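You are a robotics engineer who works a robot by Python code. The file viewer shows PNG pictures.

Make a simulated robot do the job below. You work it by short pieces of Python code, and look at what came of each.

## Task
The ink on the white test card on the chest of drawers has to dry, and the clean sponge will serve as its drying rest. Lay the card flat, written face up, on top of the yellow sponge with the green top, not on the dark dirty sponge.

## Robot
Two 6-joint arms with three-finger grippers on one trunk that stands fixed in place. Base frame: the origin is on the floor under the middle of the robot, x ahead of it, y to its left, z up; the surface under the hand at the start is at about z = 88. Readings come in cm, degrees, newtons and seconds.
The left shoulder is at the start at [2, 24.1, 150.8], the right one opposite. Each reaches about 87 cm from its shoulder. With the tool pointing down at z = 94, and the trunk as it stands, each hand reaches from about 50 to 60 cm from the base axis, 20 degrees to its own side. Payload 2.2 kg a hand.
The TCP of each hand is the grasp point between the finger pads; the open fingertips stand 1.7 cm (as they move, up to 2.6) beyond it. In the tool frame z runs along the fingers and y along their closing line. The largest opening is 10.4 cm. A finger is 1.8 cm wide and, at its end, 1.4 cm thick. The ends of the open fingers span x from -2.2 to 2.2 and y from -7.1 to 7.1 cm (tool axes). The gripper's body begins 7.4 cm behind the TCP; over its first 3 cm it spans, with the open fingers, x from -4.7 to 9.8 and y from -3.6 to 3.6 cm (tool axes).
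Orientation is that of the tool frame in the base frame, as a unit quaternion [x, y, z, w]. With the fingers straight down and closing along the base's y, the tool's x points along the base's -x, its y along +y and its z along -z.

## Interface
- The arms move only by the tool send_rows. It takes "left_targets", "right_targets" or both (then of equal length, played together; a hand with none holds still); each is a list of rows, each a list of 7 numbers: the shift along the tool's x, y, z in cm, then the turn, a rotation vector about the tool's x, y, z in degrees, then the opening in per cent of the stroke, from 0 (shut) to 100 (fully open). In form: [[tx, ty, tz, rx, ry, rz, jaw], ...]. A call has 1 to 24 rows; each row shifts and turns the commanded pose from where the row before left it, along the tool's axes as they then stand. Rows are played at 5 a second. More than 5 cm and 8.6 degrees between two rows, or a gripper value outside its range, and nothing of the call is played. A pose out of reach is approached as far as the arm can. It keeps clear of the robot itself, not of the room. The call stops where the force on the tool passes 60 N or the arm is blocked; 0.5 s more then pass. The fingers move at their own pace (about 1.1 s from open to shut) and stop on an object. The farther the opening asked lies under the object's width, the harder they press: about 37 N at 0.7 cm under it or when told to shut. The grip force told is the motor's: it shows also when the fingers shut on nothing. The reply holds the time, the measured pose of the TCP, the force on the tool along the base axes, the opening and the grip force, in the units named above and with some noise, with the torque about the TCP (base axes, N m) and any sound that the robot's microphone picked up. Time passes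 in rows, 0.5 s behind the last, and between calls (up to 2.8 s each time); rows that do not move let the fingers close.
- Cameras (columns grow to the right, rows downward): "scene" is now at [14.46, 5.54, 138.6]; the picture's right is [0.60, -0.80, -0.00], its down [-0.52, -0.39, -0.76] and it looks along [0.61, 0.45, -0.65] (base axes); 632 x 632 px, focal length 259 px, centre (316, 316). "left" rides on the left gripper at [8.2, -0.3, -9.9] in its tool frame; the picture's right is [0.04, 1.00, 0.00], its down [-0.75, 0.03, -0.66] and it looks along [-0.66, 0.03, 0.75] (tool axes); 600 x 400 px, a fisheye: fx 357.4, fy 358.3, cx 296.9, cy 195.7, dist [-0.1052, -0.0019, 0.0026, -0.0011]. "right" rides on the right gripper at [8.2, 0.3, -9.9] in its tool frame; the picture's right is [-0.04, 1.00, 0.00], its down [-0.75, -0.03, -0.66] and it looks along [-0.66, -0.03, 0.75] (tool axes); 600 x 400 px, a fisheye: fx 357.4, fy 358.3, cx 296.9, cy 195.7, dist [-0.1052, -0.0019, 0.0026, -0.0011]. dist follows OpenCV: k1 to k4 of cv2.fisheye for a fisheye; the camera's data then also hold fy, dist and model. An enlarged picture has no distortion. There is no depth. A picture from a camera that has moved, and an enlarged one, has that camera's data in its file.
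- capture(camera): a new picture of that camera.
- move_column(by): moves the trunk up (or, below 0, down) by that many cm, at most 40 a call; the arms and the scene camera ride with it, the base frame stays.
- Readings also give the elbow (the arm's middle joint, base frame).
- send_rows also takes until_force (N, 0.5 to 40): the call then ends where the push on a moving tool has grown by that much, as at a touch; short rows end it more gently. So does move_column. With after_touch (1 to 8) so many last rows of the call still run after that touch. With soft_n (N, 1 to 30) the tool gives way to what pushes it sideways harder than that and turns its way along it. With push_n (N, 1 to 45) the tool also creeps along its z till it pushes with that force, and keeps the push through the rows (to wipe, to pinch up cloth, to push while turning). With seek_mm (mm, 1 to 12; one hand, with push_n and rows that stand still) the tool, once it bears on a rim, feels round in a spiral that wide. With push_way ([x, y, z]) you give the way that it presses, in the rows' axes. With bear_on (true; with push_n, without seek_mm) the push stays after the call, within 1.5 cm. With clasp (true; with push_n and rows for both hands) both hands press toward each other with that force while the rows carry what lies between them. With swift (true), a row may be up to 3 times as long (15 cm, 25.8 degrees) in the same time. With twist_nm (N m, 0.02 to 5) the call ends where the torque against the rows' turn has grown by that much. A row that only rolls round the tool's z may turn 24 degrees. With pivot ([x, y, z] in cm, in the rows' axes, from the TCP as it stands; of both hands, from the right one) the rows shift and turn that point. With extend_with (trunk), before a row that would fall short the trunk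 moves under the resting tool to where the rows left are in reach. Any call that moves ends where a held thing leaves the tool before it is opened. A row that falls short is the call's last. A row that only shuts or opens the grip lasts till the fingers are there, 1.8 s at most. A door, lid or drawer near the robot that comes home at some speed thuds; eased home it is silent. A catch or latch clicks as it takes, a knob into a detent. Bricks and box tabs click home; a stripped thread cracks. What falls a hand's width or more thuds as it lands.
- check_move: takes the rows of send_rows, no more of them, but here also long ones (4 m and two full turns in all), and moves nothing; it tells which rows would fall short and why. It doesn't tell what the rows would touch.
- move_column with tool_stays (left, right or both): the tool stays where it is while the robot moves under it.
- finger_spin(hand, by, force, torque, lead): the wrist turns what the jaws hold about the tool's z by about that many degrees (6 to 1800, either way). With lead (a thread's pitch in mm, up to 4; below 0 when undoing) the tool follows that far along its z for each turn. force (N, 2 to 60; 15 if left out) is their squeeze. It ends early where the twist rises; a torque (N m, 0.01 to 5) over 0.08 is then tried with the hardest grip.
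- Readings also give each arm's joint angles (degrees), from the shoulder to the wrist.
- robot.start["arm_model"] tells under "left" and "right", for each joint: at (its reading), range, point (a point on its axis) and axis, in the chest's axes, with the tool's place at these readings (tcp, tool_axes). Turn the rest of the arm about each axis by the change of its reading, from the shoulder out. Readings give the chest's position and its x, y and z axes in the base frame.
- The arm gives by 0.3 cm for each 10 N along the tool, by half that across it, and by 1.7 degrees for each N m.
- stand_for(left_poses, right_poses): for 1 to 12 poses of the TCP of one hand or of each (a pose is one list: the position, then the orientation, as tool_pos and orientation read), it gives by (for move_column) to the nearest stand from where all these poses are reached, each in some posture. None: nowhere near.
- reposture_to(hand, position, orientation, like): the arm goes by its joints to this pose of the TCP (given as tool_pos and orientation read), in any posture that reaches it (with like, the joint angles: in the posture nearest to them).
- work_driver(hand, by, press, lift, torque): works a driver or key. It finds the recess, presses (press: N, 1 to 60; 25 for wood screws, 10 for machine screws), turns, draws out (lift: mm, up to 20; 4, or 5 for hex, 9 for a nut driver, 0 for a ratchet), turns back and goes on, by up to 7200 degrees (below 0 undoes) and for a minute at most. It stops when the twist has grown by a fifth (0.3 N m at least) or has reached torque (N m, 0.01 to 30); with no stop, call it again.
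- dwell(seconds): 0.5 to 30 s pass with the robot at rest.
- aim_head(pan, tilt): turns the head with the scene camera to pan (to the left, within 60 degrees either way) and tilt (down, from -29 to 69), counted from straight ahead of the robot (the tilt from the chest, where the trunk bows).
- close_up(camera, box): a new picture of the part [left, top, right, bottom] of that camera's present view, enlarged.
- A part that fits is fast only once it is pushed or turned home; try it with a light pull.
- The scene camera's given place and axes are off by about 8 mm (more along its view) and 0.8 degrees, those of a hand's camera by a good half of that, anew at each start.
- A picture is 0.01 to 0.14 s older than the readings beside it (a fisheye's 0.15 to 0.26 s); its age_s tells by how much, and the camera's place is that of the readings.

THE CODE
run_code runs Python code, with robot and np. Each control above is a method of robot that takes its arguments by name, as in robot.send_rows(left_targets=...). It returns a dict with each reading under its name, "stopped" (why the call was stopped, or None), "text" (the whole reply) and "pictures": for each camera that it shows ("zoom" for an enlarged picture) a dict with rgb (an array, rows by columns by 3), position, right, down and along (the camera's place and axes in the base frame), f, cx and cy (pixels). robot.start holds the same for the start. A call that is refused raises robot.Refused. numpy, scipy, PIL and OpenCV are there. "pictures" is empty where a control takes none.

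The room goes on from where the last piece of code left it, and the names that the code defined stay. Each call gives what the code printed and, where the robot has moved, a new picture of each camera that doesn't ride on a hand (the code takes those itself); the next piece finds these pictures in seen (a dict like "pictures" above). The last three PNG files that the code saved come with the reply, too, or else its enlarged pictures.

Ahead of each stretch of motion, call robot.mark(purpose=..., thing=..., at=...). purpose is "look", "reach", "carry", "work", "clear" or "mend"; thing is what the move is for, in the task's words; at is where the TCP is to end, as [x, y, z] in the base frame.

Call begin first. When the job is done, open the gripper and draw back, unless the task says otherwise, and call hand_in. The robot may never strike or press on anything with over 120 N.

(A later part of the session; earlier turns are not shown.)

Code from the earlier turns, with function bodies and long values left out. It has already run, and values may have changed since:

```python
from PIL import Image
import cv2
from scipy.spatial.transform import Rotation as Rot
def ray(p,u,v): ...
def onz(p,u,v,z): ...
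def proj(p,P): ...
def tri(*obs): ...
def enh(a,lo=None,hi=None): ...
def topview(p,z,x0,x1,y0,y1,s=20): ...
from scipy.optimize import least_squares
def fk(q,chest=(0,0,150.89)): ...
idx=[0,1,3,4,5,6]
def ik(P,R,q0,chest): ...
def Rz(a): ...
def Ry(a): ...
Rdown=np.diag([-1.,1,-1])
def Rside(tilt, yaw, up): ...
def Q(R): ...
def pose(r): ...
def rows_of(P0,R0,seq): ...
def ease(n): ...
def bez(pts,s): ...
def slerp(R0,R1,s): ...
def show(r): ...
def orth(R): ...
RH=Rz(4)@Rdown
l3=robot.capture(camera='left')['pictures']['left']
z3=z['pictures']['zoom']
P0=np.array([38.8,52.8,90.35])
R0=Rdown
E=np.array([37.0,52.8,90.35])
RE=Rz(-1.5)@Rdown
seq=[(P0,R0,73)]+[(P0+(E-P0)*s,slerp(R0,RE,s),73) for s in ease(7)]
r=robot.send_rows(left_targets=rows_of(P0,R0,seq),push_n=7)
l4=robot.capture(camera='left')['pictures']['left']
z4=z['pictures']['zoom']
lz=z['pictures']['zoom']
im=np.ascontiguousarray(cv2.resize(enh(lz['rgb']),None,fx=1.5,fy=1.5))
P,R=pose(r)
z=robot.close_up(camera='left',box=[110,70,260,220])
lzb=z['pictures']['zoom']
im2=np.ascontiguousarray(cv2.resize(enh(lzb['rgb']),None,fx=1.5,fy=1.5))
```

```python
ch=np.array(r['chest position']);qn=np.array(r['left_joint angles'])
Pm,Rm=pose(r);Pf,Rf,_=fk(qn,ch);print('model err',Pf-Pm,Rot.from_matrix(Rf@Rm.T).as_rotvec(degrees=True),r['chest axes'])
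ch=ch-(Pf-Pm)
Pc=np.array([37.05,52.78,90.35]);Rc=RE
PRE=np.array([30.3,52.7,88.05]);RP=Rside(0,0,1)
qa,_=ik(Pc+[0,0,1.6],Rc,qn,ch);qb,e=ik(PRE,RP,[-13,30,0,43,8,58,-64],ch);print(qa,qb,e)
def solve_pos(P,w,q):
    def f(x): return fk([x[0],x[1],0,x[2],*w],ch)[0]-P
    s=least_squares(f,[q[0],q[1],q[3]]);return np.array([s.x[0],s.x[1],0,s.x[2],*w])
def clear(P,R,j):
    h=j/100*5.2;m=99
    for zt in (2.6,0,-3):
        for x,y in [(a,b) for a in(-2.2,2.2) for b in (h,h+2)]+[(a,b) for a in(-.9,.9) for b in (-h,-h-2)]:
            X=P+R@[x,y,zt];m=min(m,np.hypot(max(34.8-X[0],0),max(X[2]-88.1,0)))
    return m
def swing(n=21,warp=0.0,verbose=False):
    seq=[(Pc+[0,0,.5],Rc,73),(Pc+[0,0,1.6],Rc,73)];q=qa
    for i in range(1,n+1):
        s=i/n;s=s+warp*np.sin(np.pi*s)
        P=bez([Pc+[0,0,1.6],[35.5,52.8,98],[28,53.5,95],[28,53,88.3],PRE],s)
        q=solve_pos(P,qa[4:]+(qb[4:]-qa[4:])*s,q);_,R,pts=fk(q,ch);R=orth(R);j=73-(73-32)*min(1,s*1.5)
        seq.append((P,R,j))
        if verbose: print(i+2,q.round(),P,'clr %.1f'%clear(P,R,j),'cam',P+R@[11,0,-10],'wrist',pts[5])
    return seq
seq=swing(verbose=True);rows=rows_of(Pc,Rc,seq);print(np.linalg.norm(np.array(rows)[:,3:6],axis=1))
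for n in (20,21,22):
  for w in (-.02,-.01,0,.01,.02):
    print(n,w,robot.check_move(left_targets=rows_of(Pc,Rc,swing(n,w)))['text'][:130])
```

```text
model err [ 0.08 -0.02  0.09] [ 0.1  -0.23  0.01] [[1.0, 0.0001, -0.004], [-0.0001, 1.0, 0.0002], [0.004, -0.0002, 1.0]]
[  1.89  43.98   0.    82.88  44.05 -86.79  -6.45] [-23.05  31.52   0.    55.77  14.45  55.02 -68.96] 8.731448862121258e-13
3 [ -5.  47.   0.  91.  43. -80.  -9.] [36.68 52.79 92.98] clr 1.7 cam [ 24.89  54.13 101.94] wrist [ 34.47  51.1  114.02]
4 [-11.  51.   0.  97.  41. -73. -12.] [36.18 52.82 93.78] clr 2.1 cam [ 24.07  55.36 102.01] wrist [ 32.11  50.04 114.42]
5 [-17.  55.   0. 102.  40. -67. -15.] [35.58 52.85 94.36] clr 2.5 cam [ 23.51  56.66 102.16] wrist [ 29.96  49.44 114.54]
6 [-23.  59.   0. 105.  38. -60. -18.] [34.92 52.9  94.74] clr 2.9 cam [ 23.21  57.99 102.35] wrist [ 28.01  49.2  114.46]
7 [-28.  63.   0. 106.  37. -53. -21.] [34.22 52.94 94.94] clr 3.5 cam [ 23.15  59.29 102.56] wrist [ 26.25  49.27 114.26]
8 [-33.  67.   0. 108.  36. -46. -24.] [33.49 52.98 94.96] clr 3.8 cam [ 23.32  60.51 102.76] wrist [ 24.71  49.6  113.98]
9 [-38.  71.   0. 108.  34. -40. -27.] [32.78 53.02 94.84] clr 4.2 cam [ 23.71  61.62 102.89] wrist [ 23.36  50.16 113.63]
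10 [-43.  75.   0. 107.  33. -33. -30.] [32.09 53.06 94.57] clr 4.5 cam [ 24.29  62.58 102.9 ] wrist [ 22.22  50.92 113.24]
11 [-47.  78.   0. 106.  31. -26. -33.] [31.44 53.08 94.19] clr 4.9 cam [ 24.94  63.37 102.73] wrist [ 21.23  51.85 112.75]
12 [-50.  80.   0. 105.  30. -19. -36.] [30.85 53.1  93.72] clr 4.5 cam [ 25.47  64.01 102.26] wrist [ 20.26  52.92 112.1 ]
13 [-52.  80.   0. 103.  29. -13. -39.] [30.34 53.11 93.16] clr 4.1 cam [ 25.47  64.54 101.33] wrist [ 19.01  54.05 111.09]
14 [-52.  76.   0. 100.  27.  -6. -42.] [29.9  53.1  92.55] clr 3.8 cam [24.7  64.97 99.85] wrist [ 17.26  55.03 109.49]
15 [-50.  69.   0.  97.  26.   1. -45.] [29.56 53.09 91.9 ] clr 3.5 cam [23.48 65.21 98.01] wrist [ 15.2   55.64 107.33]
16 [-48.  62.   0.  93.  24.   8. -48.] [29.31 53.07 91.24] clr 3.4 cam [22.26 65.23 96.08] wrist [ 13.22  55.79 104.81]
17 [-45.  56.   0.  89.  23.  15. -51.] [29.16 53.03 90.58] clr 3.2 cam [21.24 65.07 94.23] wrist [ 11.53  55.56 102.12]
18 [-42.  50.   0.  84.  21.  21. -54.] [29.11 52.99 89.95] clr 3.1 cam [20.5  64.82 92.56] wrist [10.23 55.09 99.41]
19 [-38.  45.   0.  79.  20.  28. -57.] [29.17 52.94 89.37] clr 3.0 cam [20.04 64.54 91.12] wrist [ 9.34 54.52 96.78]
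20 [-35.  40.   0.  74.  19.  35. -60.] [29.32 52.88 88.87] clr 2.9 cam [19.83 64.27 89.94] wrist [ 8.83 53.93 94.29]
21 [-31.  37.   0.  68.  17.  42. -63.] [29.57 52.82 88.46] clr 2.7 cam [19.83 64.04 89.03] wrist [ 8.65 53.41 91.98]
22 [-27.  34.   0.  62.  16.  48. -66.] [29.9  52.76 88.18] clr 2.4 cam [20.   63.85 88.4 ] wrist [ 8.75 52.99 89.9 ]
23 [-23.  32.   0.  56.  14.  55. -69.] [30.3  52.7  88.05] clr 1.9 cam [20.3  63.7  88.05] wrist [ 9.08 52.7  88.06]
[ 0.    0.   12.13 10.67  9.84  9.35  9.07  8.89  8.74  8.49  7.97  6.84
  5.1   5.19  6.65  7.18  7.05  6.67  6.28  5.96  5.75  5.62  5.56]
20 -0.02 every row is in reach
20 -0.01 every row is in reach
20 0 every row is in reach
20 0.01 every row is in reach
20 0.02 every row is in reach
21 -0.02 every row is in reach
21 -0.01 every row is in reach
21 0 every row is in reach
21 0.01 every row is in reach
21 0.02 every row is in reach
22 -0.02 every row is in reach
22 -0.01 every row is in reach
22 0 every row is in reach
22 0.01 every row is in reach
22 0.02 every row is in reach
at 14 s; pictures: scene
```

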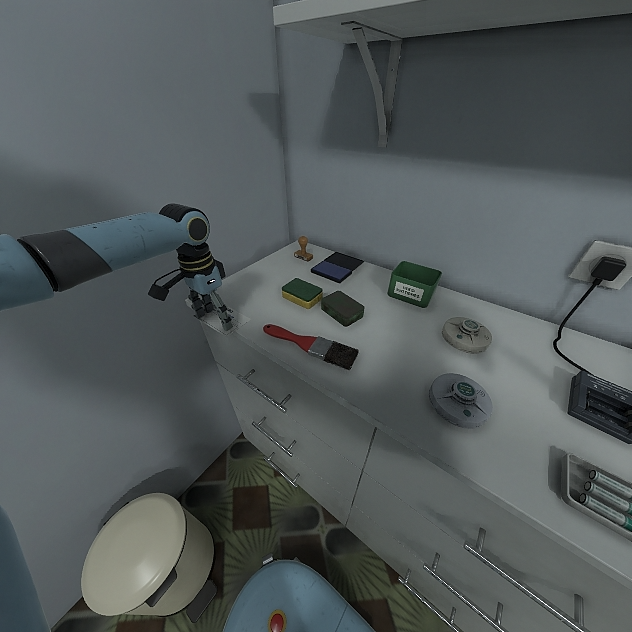

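```python
N=22
def jaw(s): return 73-(73-32)*min(1,s*2.2)
def qpath(x,s):
    c=[qa+(qb-qa)*k/4 for k in range(5)]
    for k in range(3):
        d=np.zeros(7);d[idx]=x[6*k:6*k+6];c[k+1]=c[k+1]+d
    return bez(c,s)
W=np.array([1,1,0,.8,.7,.45,.35])
def res(x):
    out=[];qp=qa;Pp,Rp,_=fk(qa,ch)
    for i in range(1,N+1):
        s=i/N;q=qpath(x,s);P,R,pts=fk(q,ch)
        ang=np.degrees(np.linalg.norm(Rot.from_matrix(Rp.T@R).as_rotvec()))
        need=min(1.3+s*8,2.4,1.85+(1-s)*5)
        out+=list(W*(q-qp))+list(2.5*(P-Pp))+[12*max(0,need-clear(P,R,jaw(s))),5*max(0,ang-7.8),5*max(0,(P+R@[11,0,-10])[1]-64.5)]
        qp,Pp,Rp=q,P,R
    return np.array(out)
sol=least_squares(res,np.tile([-15,8,10,0,0,0],3).astype(float),max_nfev=40)
def swing2(w=0,verbose=False):
    seq=[(Pc+[0,0,.5],Rc,73),(Pc+[0,0,1.6],Rc,73)]
    for i in range(1,N+1):
        s=i/N;s+=w*np.sin(np.pi*s);q=qpath(sol.x,s);P,R,pts=fk(q,ch);R=orth(R);seq.append((P,R,jaw(s)))
        if verbose: print(i+2,q.round(),P,'clr %.1f'%clear(P,R,jaw(s)),'cam',P+R@[11,0,-10],'elbow',pts[3])
    return seq
rows=rows_of(Pc,Rc,swing2(0,True));print(np.linalg.norm(np.array(rows)[:,3:6],axis=1))
for w in (-.02,-.01,0,.01,.02): print(w,robot.check_move(left_targets=rows_of(Pc,Rc,swing2(w)))['text'][:130])
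```

```text
3 [ -3.  47.   0.  88.  45. -83.  -9.] [36.79 52.84 92.86] clr 1.9 cam [ 25.27  54.02 102.17] elbow [  3.97  49.16 118.12]
4 [ -7.  50.   0.  93.  45. -77. -12.] [36.19 53.08 93.4 ] clr 2.1 cam [ 24.37  55.16 102.18] elbow [  2.13  50.39 119.41]
5 [-13.  53.   0.  97.  45. -72. -14.] [35.44 53.33 93.65] clr 2.3 cam [ 23.53  56.35 102.02] elbow [  0.46  51.56 120.92]
6 [-18.  56.   0. 100.  44. -66. -17.] [34.66 53.46 93.66] clr 2.3 cam [ 22.83  57.5  101.7 ] elbow [ -0.96  52.59 122.51]
7 [-23.  59.   0. 102.  42. -59. -20.] [33.92 53.43 93.47] clr 2.4 cam [ 22.31  58.52 101.24] elbow [ -2.11  53.45 124.08]
8 [-27.  61.   0. 103.  41. -52. -22.] [33.23 53.25 93.12] clr 2.5 cam [ 21.97  59.39 100.62] elbow [ -3.01  54.12 125.51]
9 [-32.  63.   0. 104.  39. -45. -25.] [32.61 52.93 92.68] clr 2.6 cam [21.75 60.11 99.87] elbow [ -3.74  54.6  126.69]
10 [-36.  64.   0. 104.  37. -38. -27.] [32.04 52.56 92.18] clr 2.6 cam [21.63 60.7  99.  ] elbow [ -4.38  54.9  127.58]
11 [-39.  64.   0. 104.  35. -31. -30.] [31.52 52.22 91.68] clr 2.4 cam [21.54 61.2  98.05] elbow [ -5.01  55.01 128.14]
12 [-41.  64.   0. 102.  33. -24. -32.] [31.06 51.96 91.22] clr 2.3 cam [21.45 61.68 97.07] elbow [ -5.69  54.95 128.35]
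13 [-43.  63.   0. 101.  31. -17. -35.] [30.65 51.84 90.82] clr 2.2 cam [21.33 62.15 96.09] elbow [ -6.44  54.7  128.23]
14 [-44.  61.   0.  99.  29. -10. -37.] [30.31 51.89 90.49] clr 2.3 cam [21.16 62.65 95.13] elbow [ -7.27  54.25 127.78]
15 [-44.  59.   0.  96.  27.  -3. -40.] [30.01 52.09 90.21] clr 2.3 cam [20.93 63.17 94.2 ] elbow [ -8.15  53.59 127.  ]
16 [-44.  56.   0.  93.  25.   4. -43.] [29.76 52.41 89.96] clr 2.4 cam [20.65 63.67 93.27] elbow [ -9.    52.71 125.92]
17 [-43.  53.   0.  89.  24.  11. -45.] [29.57 52.76 89.7 ] clr 2.5 cam [20.34 64.11 92.34] elbow [ -9.76  51.6  124.55]
18 [-41.  50.   0.  85.  22.  17. -48.] [29.43 53.07 89.4 ] clr 2.6 cam [20.03 64.42 91.38] elbow [-10.31  50.28 122.95]
19 [-39.  46.   0.  81.  21.  24. -51.] [29.37 53.26 89.06] clr 2.6 cam [19.78 64.54 90.4 ] elbow [-10.57  48.79 121.18]
20 [-36.  42.   0.  76.  20.  30. -54.] [29.42 53.28 88.67] clr 2.6 cam [19.64 64.45 89.44] elbow [-10.47  47.19 119.34]
21 [-33.  39.   0.  71.  18.  36. -57.] [29.58 53.13 88.3 ] clr 2.5 cam [19.65 64.19 88.58] elbow [ -9.99  45.57 117.54]
22 [-30.  36.   0.  66.  17.  42. -61.] [29.83 52.88 88.01] clr 2.3 cam [19.82 63.86 87.96] elbow [ -9.14  44.08 115.91]
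23 [-26.  33.   0.  61.  16.  49. -65.] [30.11 52.66 87.89] clr 2.2 cam [20.07 63.62 87.72] elbow [ -7.99  42.85 114.55]
24 [-23.  32.   0.  56.  14.  55. -69.] [30.3  52.7  88.05] clr 1.9 cam [20.3  63.7  88.05] elbow [ -6.67  42.06 113.59]
[0.   0.   7.85 7.81 7.8  7.73 7.56 7.3  6.94 6.53 6.09 5.68 5.34 5.11
 5.01 5.03 5.12 5.25 5.35 5.42 5.46 5.55 5.79 6.35]
-0.02 every row is in reach
-0.01 every row is in reach
0 every row is in reach
0.01 every row is in reach
0.02 every row is in reach
at 14 s; pictures: scene
```

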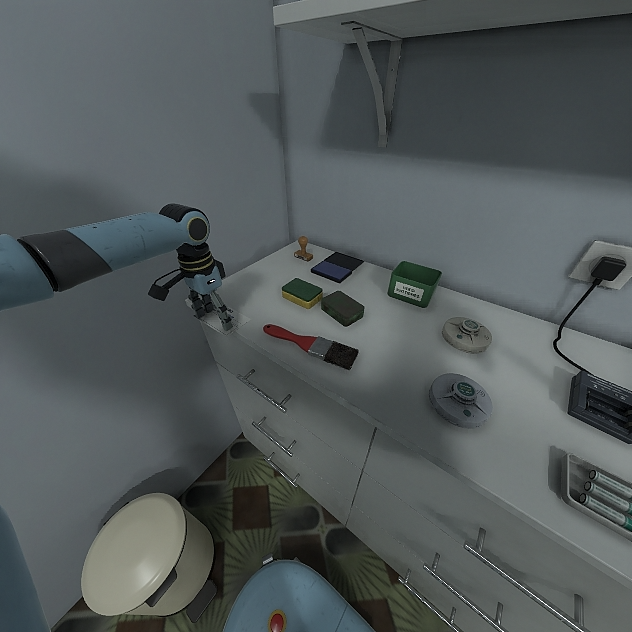

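```python
robot.mark(purpose='reach',thing='white test card',at=[34.1,52.7,88.05])
r=robot.send_rows(left_targets=rows_of(Pc-[0,0,.1],Rc,swing2(0)));show(r)
l5=robot.capture(camera='left')['pictures']['left'];Image.fromarray(np.rot90(enh(l5['rgb']))).resize((800,1200),Image.LANCZOS).save('l1.png')
z=robot.close_up(camera='scene',box=[160,265,265,370]);z5=z['pictures']['zoom'];Image.fromarray(enh(z5['rgb'])).resize((1264,1264),Image.LANCZOS).save('z3.png')
print(pose(r)[1])
```

```text
stopped None
time_s 19.0
left_tool_pos [30.19, 52.68, 87.96]
left_orientation [0.498, 0.501, 0.502, 0.499]
left_force [0.2, 0.0, 0.5]
left_wrist_torque [0.01, -0.01, 0.0]
left_grip_width 3.35
left_grasp_force 0.1
left_joint angles [-22.7, 31.1, 0.0, 55.4, 14.5, 55.2, -69.3]
left_elbow [-7.21, 42.03, 113.67]
chest position [0.04, 0.03, 141.75]
right_tool_pos [51.52, -24.17, 102.7]
["left joints allow a turn about the tool's z of: [100.0, -240.0]"]
[[-0.01 -0.    1.  ]
 [ 1.   -0.    0.01]
 [-0.    1.    0.  ]]
at 19 s; pictures: scene, l1.png, z3.png
```

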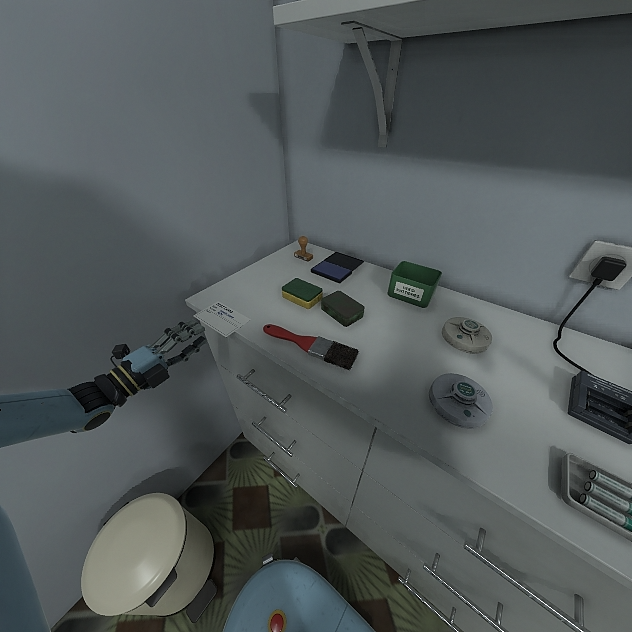

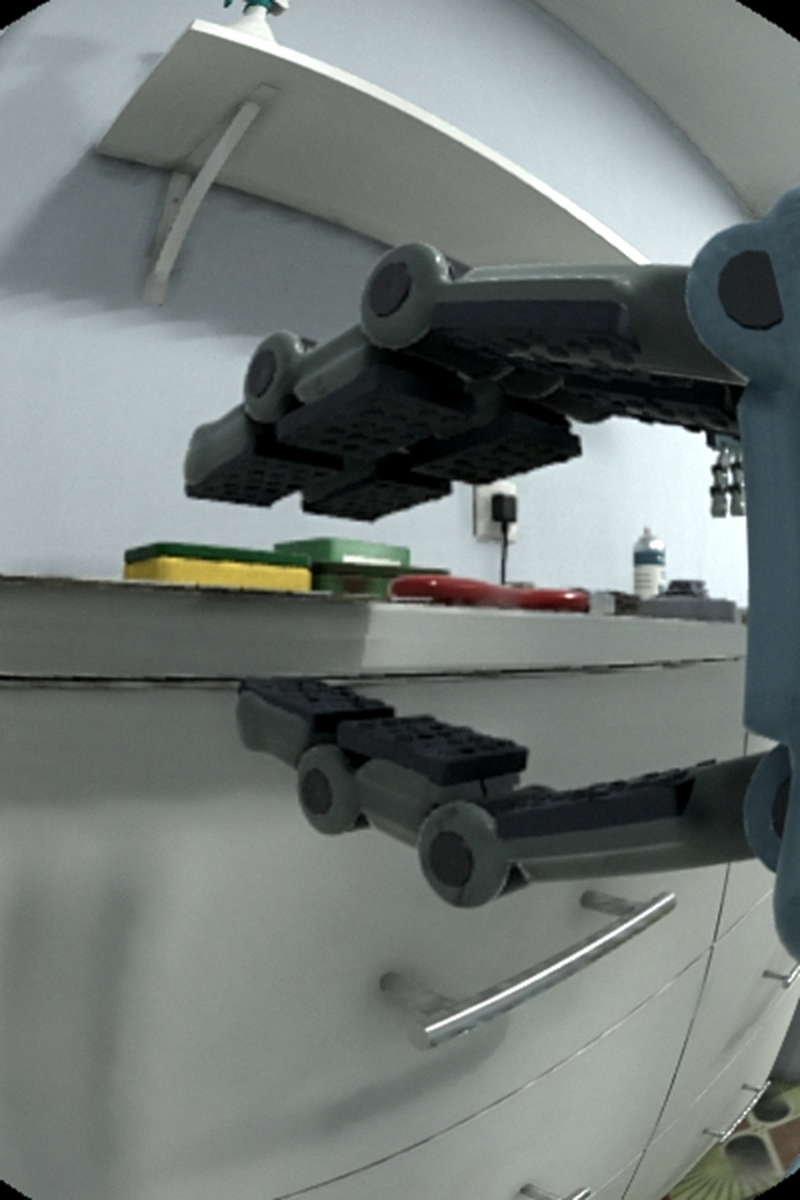

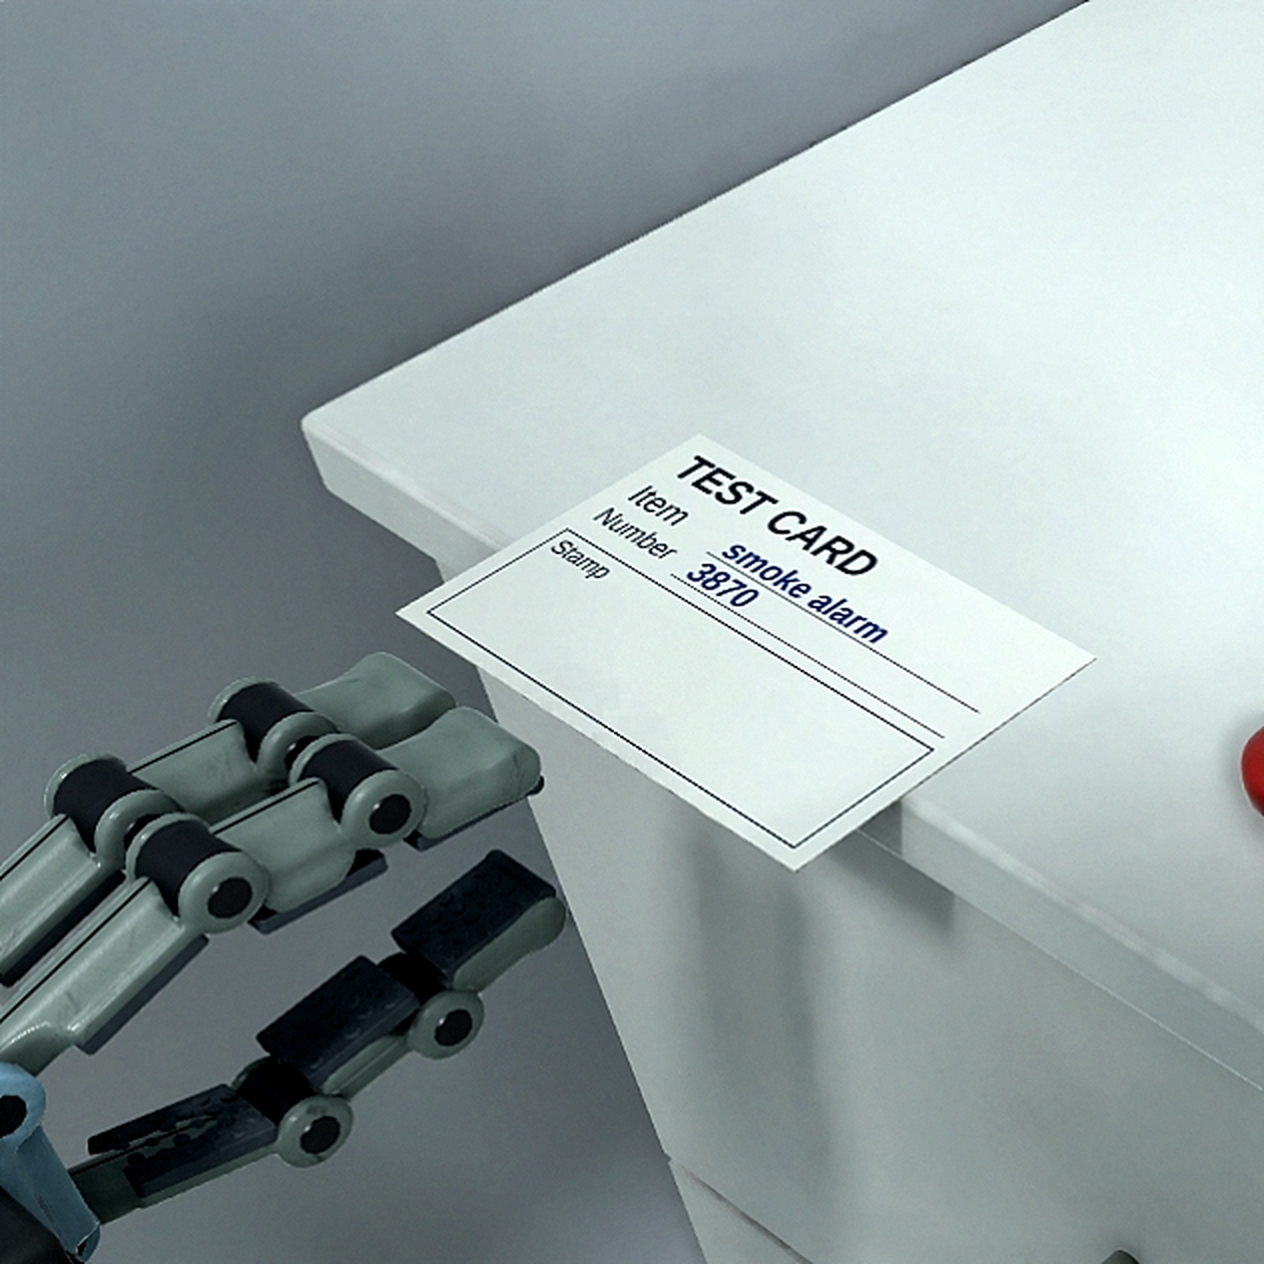

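```python
P,R=pose(r)
for zz in (88.0,87.7):
    d=zz-88.0
    print(zz,'card',[onz(z5,u/2,v/2,zz) for u,v in ((396,613),(795,871),(1097,658),(699,434))],'edge',onz(z5,902/2,800/2,zz))
    print('  low tip',onz(z5,556/2,890/2,P[2]-1.675+d),onz(z5,497/2,849/2,P[2]-1.675+d),'up tip',onz(z5,542/2,790/2,P[2]+1.675+d))
z=robot.close_up(camera='left',box=[225,60,385,220]);lz=z['pictures']['zoom']
im=np.ascontiguousarray(cv2.resize(enh(lz['rgb'],0,180),None,fx=2,fy=2))
for X,c in [(P+R@[x,1.675,2.55],(255,0,0)) for x in (-2.2,-.4,.4,2.2)]+[(P+R@[x,-1.675,2.55],(255,0,0)) for x in (-.9,.9)]+[([34.8,y,zz],(0,255,255)) for y in (46.4,52.7) for zz in (87.5,88,88.5)]:
    cv2.drawMarker(im,tuple((proj(lz,X)*2).astype(int).tolist()),c,0,14,1)
Image.fromarray(np.rot90(im)).save('lz.png')
```

```text
88.0 card [array([35.13, 58.8 , 88.  ]), array([35.24, 46.25, 88.  ]), array([42.75, 46.23, 88.  ]), array([42.64, 58.81, 88.  ])] edge [37.69 46.15 88.  ]
  low tip [33.01 51.22 86.28] [33.   53.11 86.28] up tip [32.98 50.1  89.63]
87.7 card [array([35.28, 59.18, 87.7 ]), array([35.39, 46.55, 87.7 ]), array([42.95, 46.52, 87.7 ]), array([42.84, 59.19, 87.7 ])] edge [37.86 46.44 87.7 ]
  low tip [33.13 51.54 85.98] [33.13 53.44 85.98] up tip [33.12 50.43 89.33]
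at 19 s; pictures: lz.png
```

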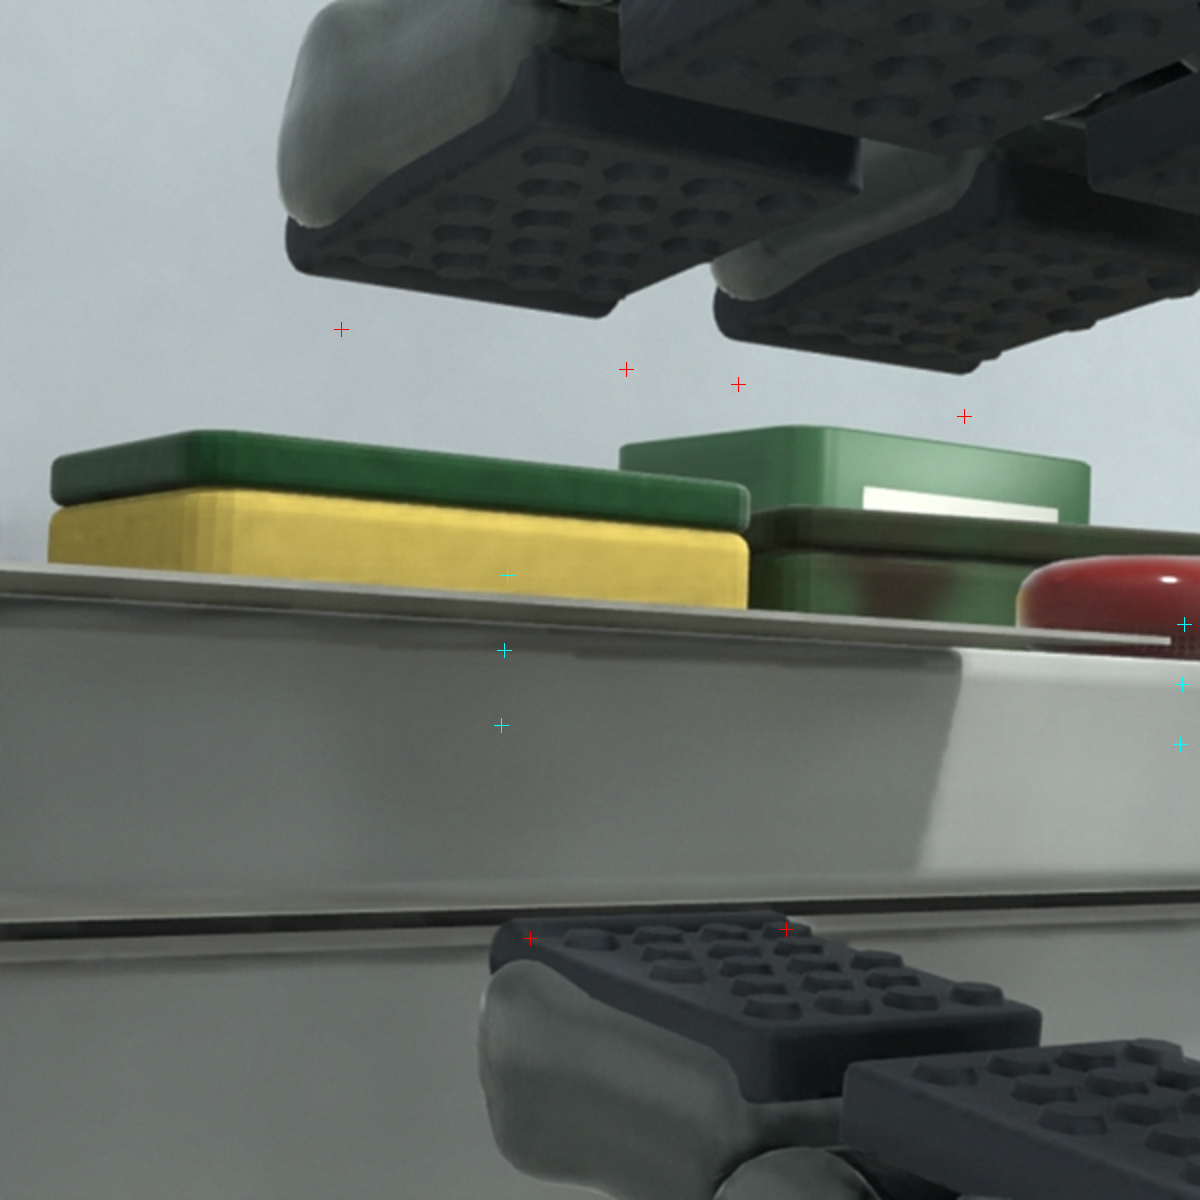

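```python
P0,_=pose(r);R0=RP
G=np.array([34.05,52.75,88.23])
robot.mark(purpose='reach',thing='white test card',at=G.tolist())
seq=[(P0+(G-P0)*s,RP,32-12*s) for s in ease(6)]+[(G,RP,12),(G,RP,0),(G,RP,0)]
r=robot.send_rows(left_targets=rows_of(P0,R0,seq));show(r)
z=robot.close_up(camera='left',box=[190,0,420,230]);lz=z['pictures']['zoom'];Image.fromarray(np.rot90(enh(lz['rgb'],0,180))).resize((1000,1000),Image.LANCZOS).save('l1.png')
z=robot.close_up(camera='scene',box=[160,265,265,370]);z6=z['pictures']['zoom'];Image.fromarray(enh(z6['rgb'])).resize((1264,1264),Image.LANCZOS).save('z3.png')
```

```text
stopped None
time_s 21.7
left_tool_pos [34.2, 52.66, 88.2]
left_orientation [0.498, 0.502, 0.501, 0.499]
left_force [1.2, 0.2, 0.8]
left_wrist_torque [-0.03, 0.01, 0.01]
left_grip_width 0.15
left_grasp_force 32.1
left_joint angles [-17.9, 30.8, 0.0, 54.0, 12.0, 52.1, -67.8]
left_elbow [-4.01, 41.47, 112.64]
chest position [0.06, 0.03, 141.75]
right_tool_pos [51.53, -24.18, 102.69]
["left joints allow a turn about the tool's z of: [100.0, -240.0]"]
at 22 s; pictures: scene, l1.png, z3.png
```

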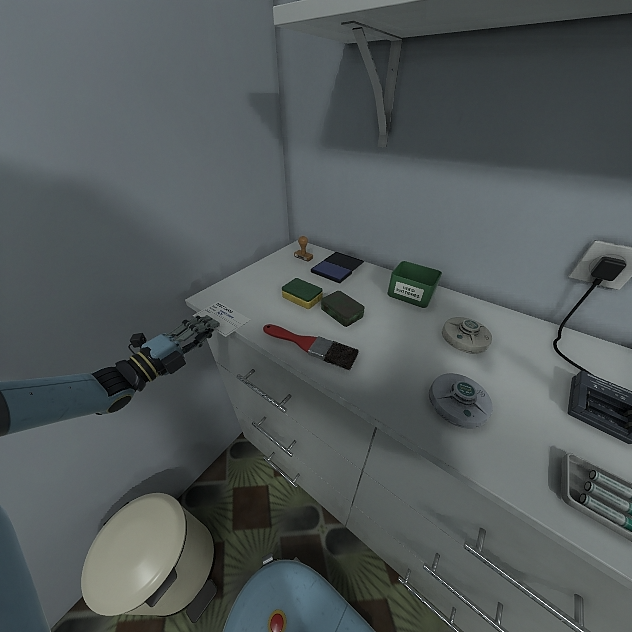

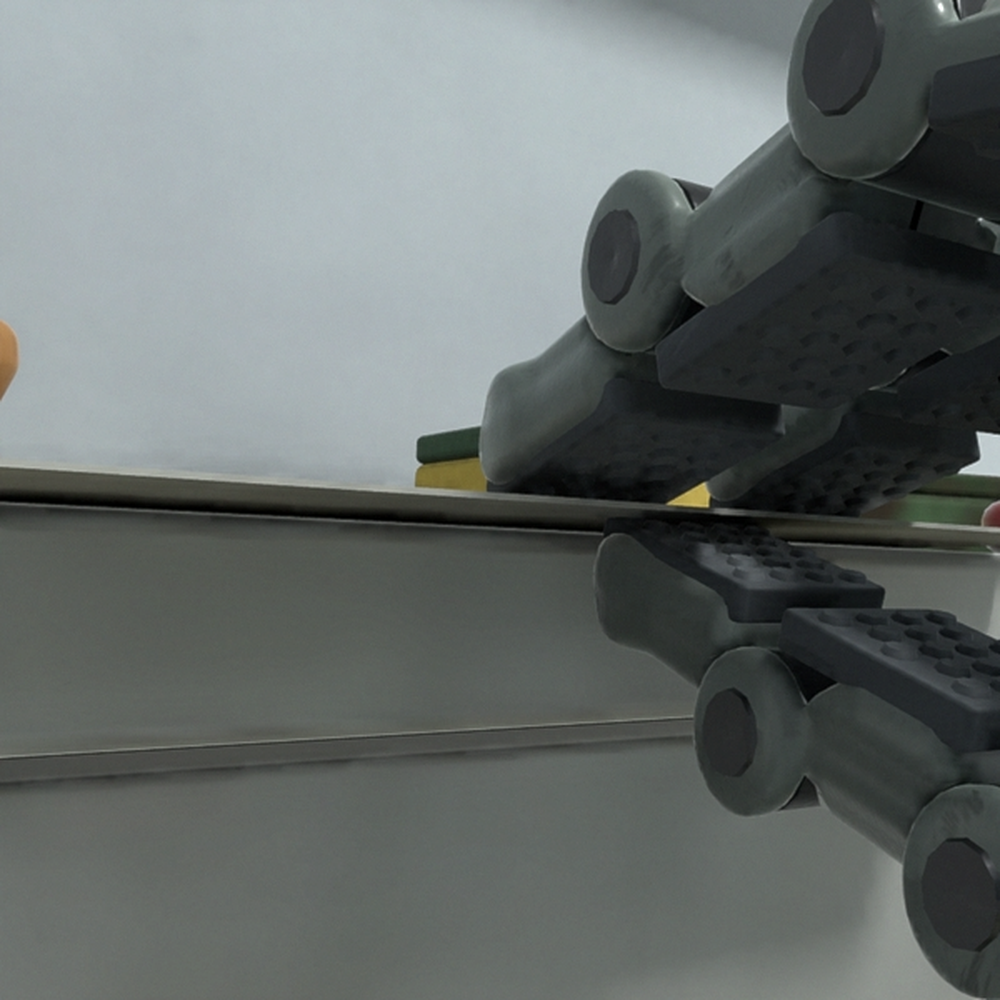

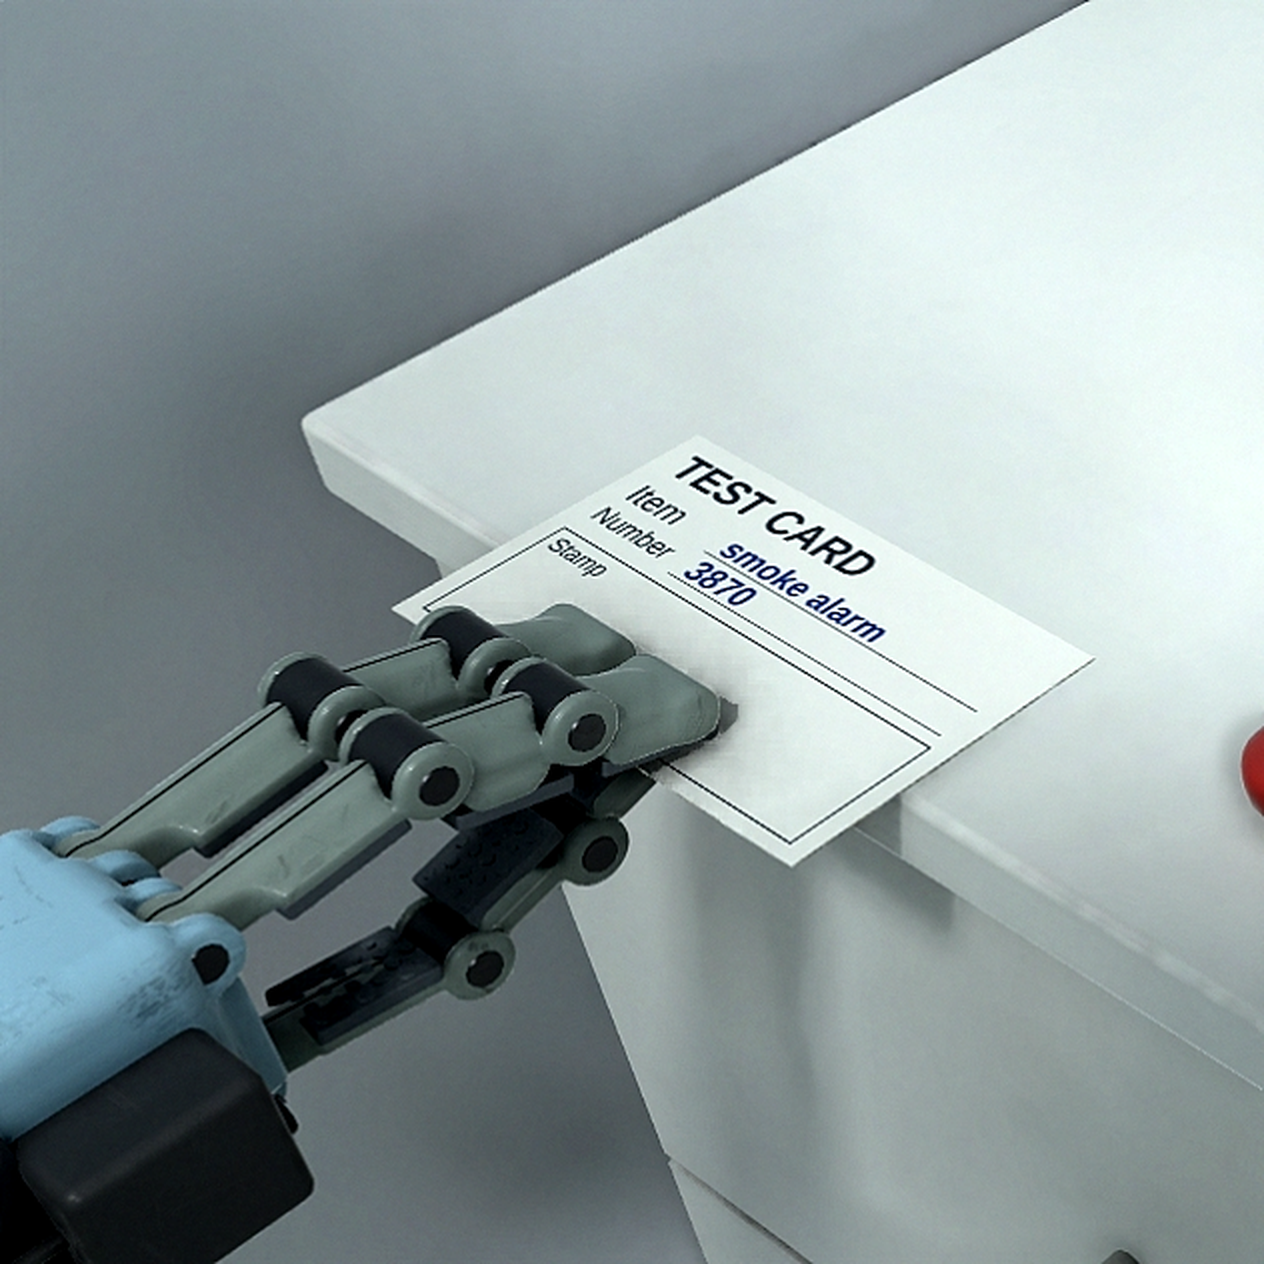

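```python
Pg,Rg=pose(r)
robot.mark(purpose='carry',thing='white test card',at=[34.2,52.7,95.2])
r=robot.move_column(by=7);show(r)
z=robot.close_up(camera='left',box=[170,0,420,250]);lz=z['pictures']['zoom'];Image.fromarray(np.rot90(enh(lz['rgb'],0,180))).resize((1000,1000),Image.LANCZOS).save('l1.png')
sc=robot.capture(camera='scene')['pictures']['scene']
c=proj(sc,[39,52.7,95]);z=robot.close_up(camera='scene',box=[int(c[0]-53),int(c[1]-53),int(c[0]+53),int(c[1]+53)]);z7=z['pictures']['zoom'];Image.fromarray(enh(z7['rgb'])).resize((1264,1264),Image.LANCZOS).save('z3.png')
c=proj(sc,[55,40,90]);z=robot.close_up(camera='scene',box=[int(c[0]-60),int(c[1]-60),int(c[0]+60),int(c[1]+60)]);z8=z['pictures']['zoom']
Image.fromarray(np.hstack([topview(z8,88,48,68,30,50,35),topview(z8,91,48,68,30,50,35)])).save('t3.png')
```

```text
stopped None
time_s 23.1
left_tool_pos [34.15, 52.61, 94.98]
left_orientation [0.498, 0.502, 0.501, 0.499]
left_force [0.0, -0.3, 0.4]
left_wrist_torque [0.0, -0.03, 0.0]
left_grip_width 0.15
left_grasp_force 32.4
left_joint angles [-17.5, 30.6, 0.0, 53.2, 11.6, 52.4, -67.6]
left_elbow [-3.72, 41.53, 119.34]
chest position [0.14, 0.02, 148.9]
right_tool_pos [51.59, -24.08, 109.57]
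[]
at 23 s; pictures: scene, l1.png, z3.png, t3.png
```

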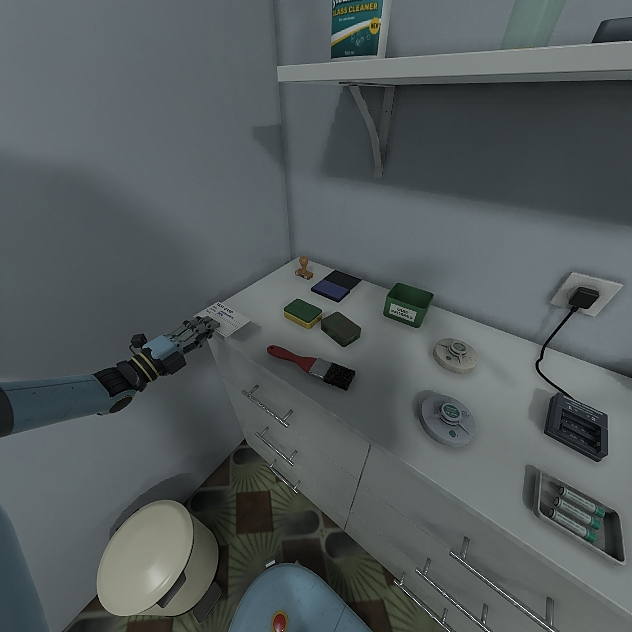

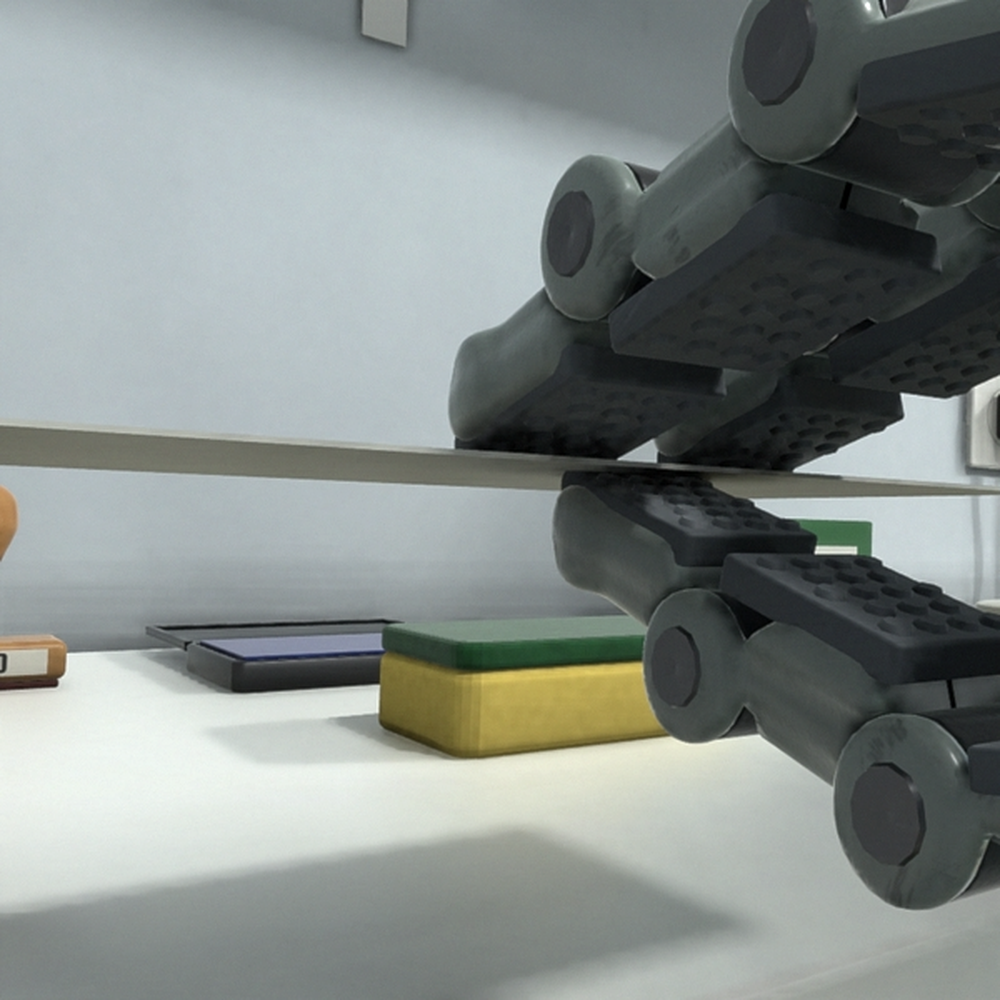

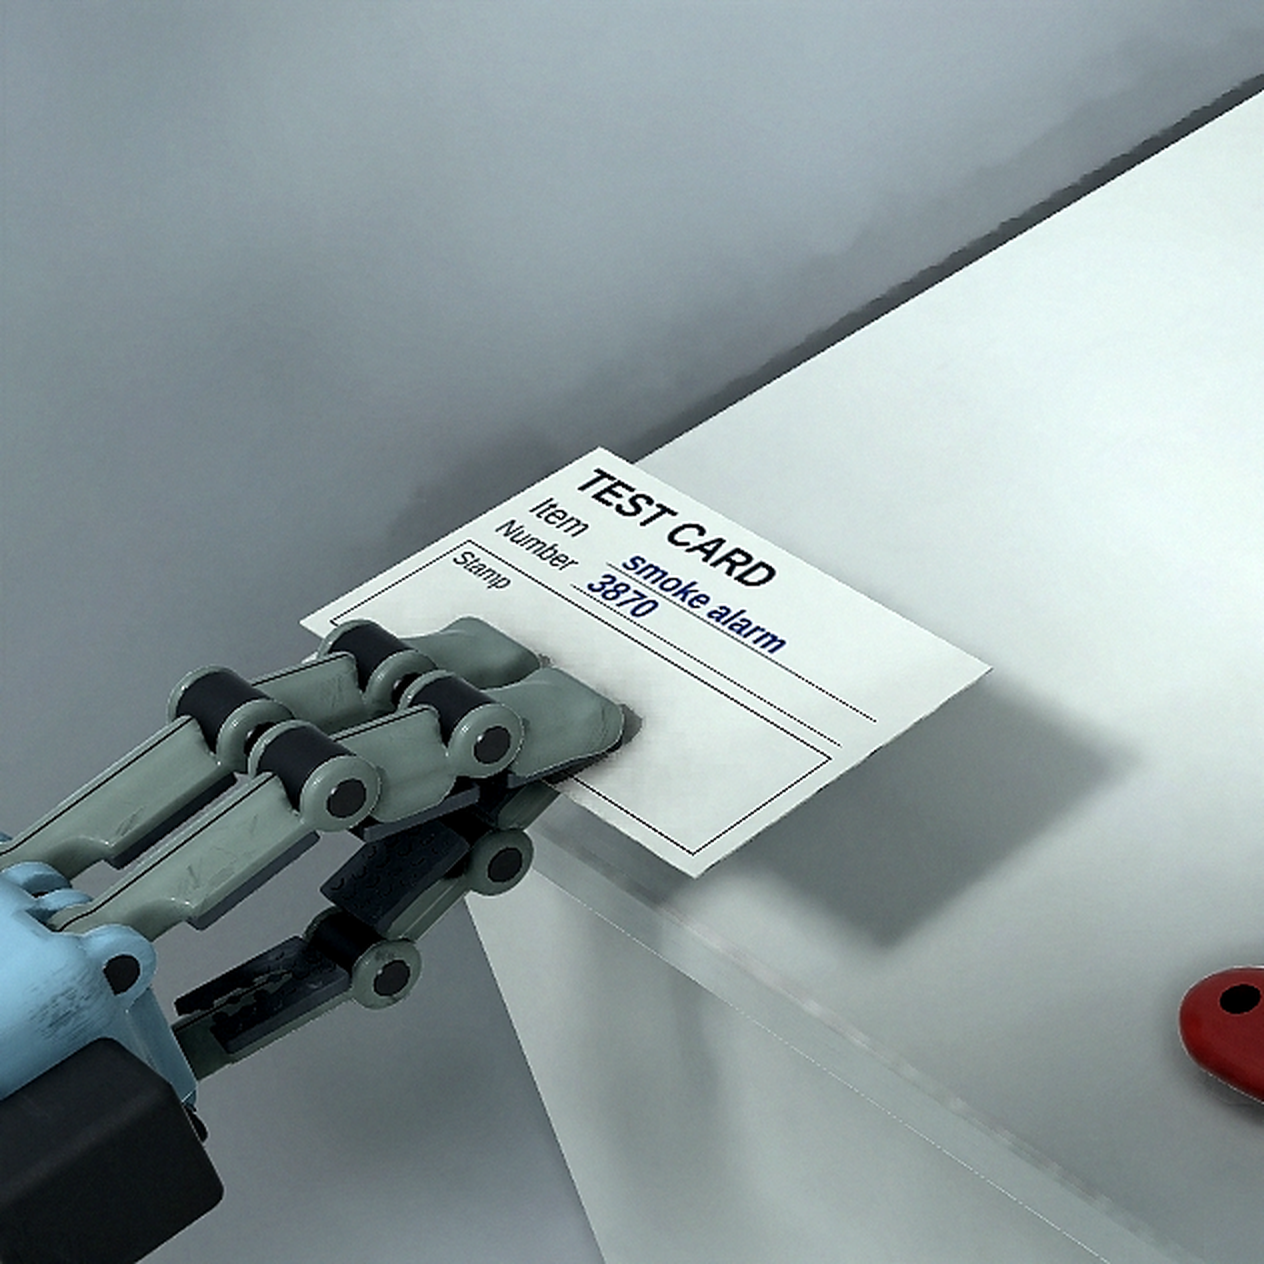

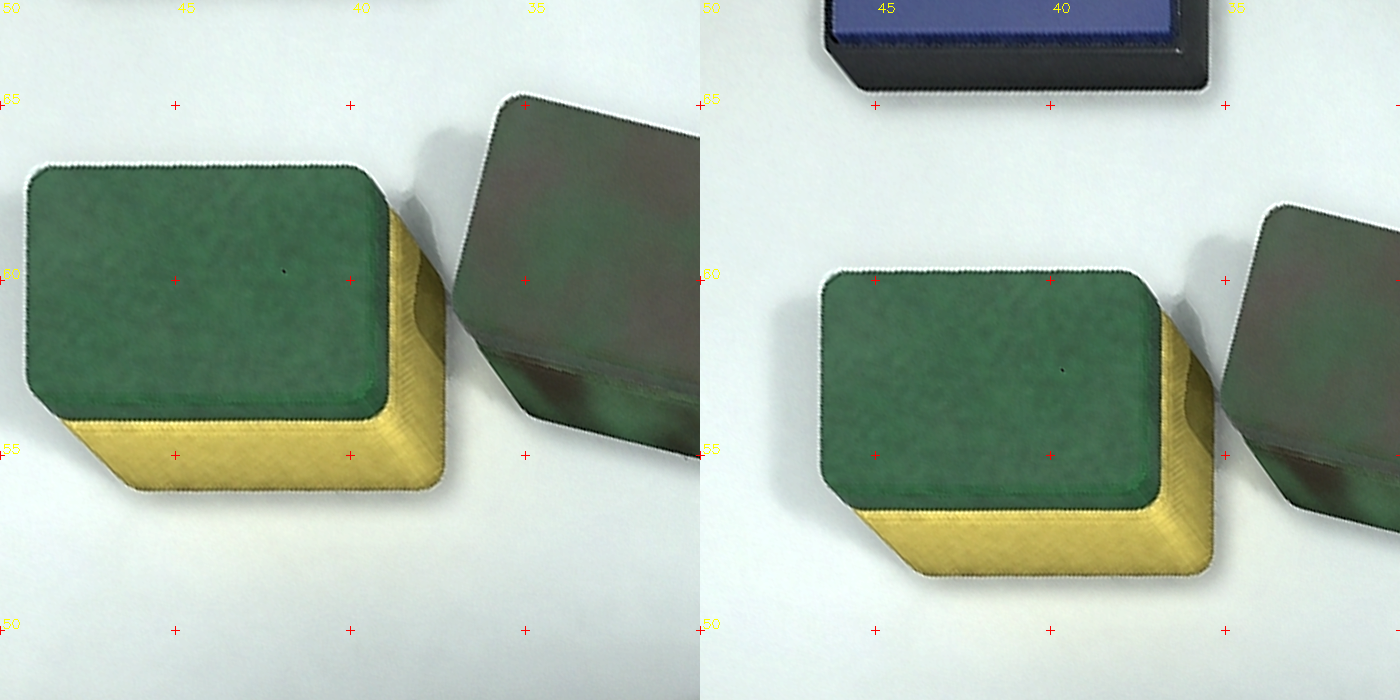

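```python
P0,_=pose(r);R0=RP
HV=np.array([51.2,42.5,94.1]);RT=Rside(13,0,1)
robot.mark(purpose='carry',thing='white test card',at=[51.4,42.5,93.15])
seq=[(bez([P0,[42,46.5,96.6],[50,42.8,96.0],HV],s),slerp(R0,RT,s),0) for s in ease(14)]
rows=rows_of(P0,R0,seq)
ck=robot.check_move(left_targets=rows)['text'];print(ck)
if 'every row' in ck:
    r=robot.send_rows(left_targets=rows);show(r)
    l6=robot.capture(camera='left')['pictures']['left'];Image.fromarray(np.rot90(enh(l6['rgb']))).resize((800,1200),Image.LANCZOS).save('l1.png')
    z=robot.close_up(camera='left',box=[150,0,400,250]);lz=z['pictures']['zoom'];Image.fromarray(np.rot90(enh(lz['rgb'],0,180))).resize((1200,1200),Image.LANCZOS).save('lz.png')
    sc=robot.capture(camera='scene')['pictures']['scene']
    c=proj(sc,[52,42,92]);z=robot.close_up(camera='scene',box=[int(c[0]-53),int(c[1]-53),int(c[0]+53),int(c[1]+53)]);z9=z['pictures']['zoom'];Image.fromarray(enh(z9['rgb'])).resize((1264,1264),Image.LANCZOS).save('z3.png')
```

```text
every row is in reach
stopped None
time_s 26.3
left_tool_pos [51.15, 42.6, 94.33]
left_orientation [0.55, 0.554, 0.443, 0.441]
left_force [-0.8, 0.7, -0.4]
left_wrist_torque [-0.04, -0.02, -0.01]
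left_grip_width 0.15
left_grasp_force 32.9
left_joint angles [-0.3, 20.3, 0.0, 59.5, -11.9, 19.3, -58.7]
left_elbow [4.93, 35.89, 116.48]
chest position [0.13, 0.01, 148.9]
right_tool_pos [51.54, -24.24, 109.73]
["left joints allow a turn about the tool's z of: [110.0, -230.0]"]
at 26 s; pictures: scene, l1.png, lz.png, z3.png
```

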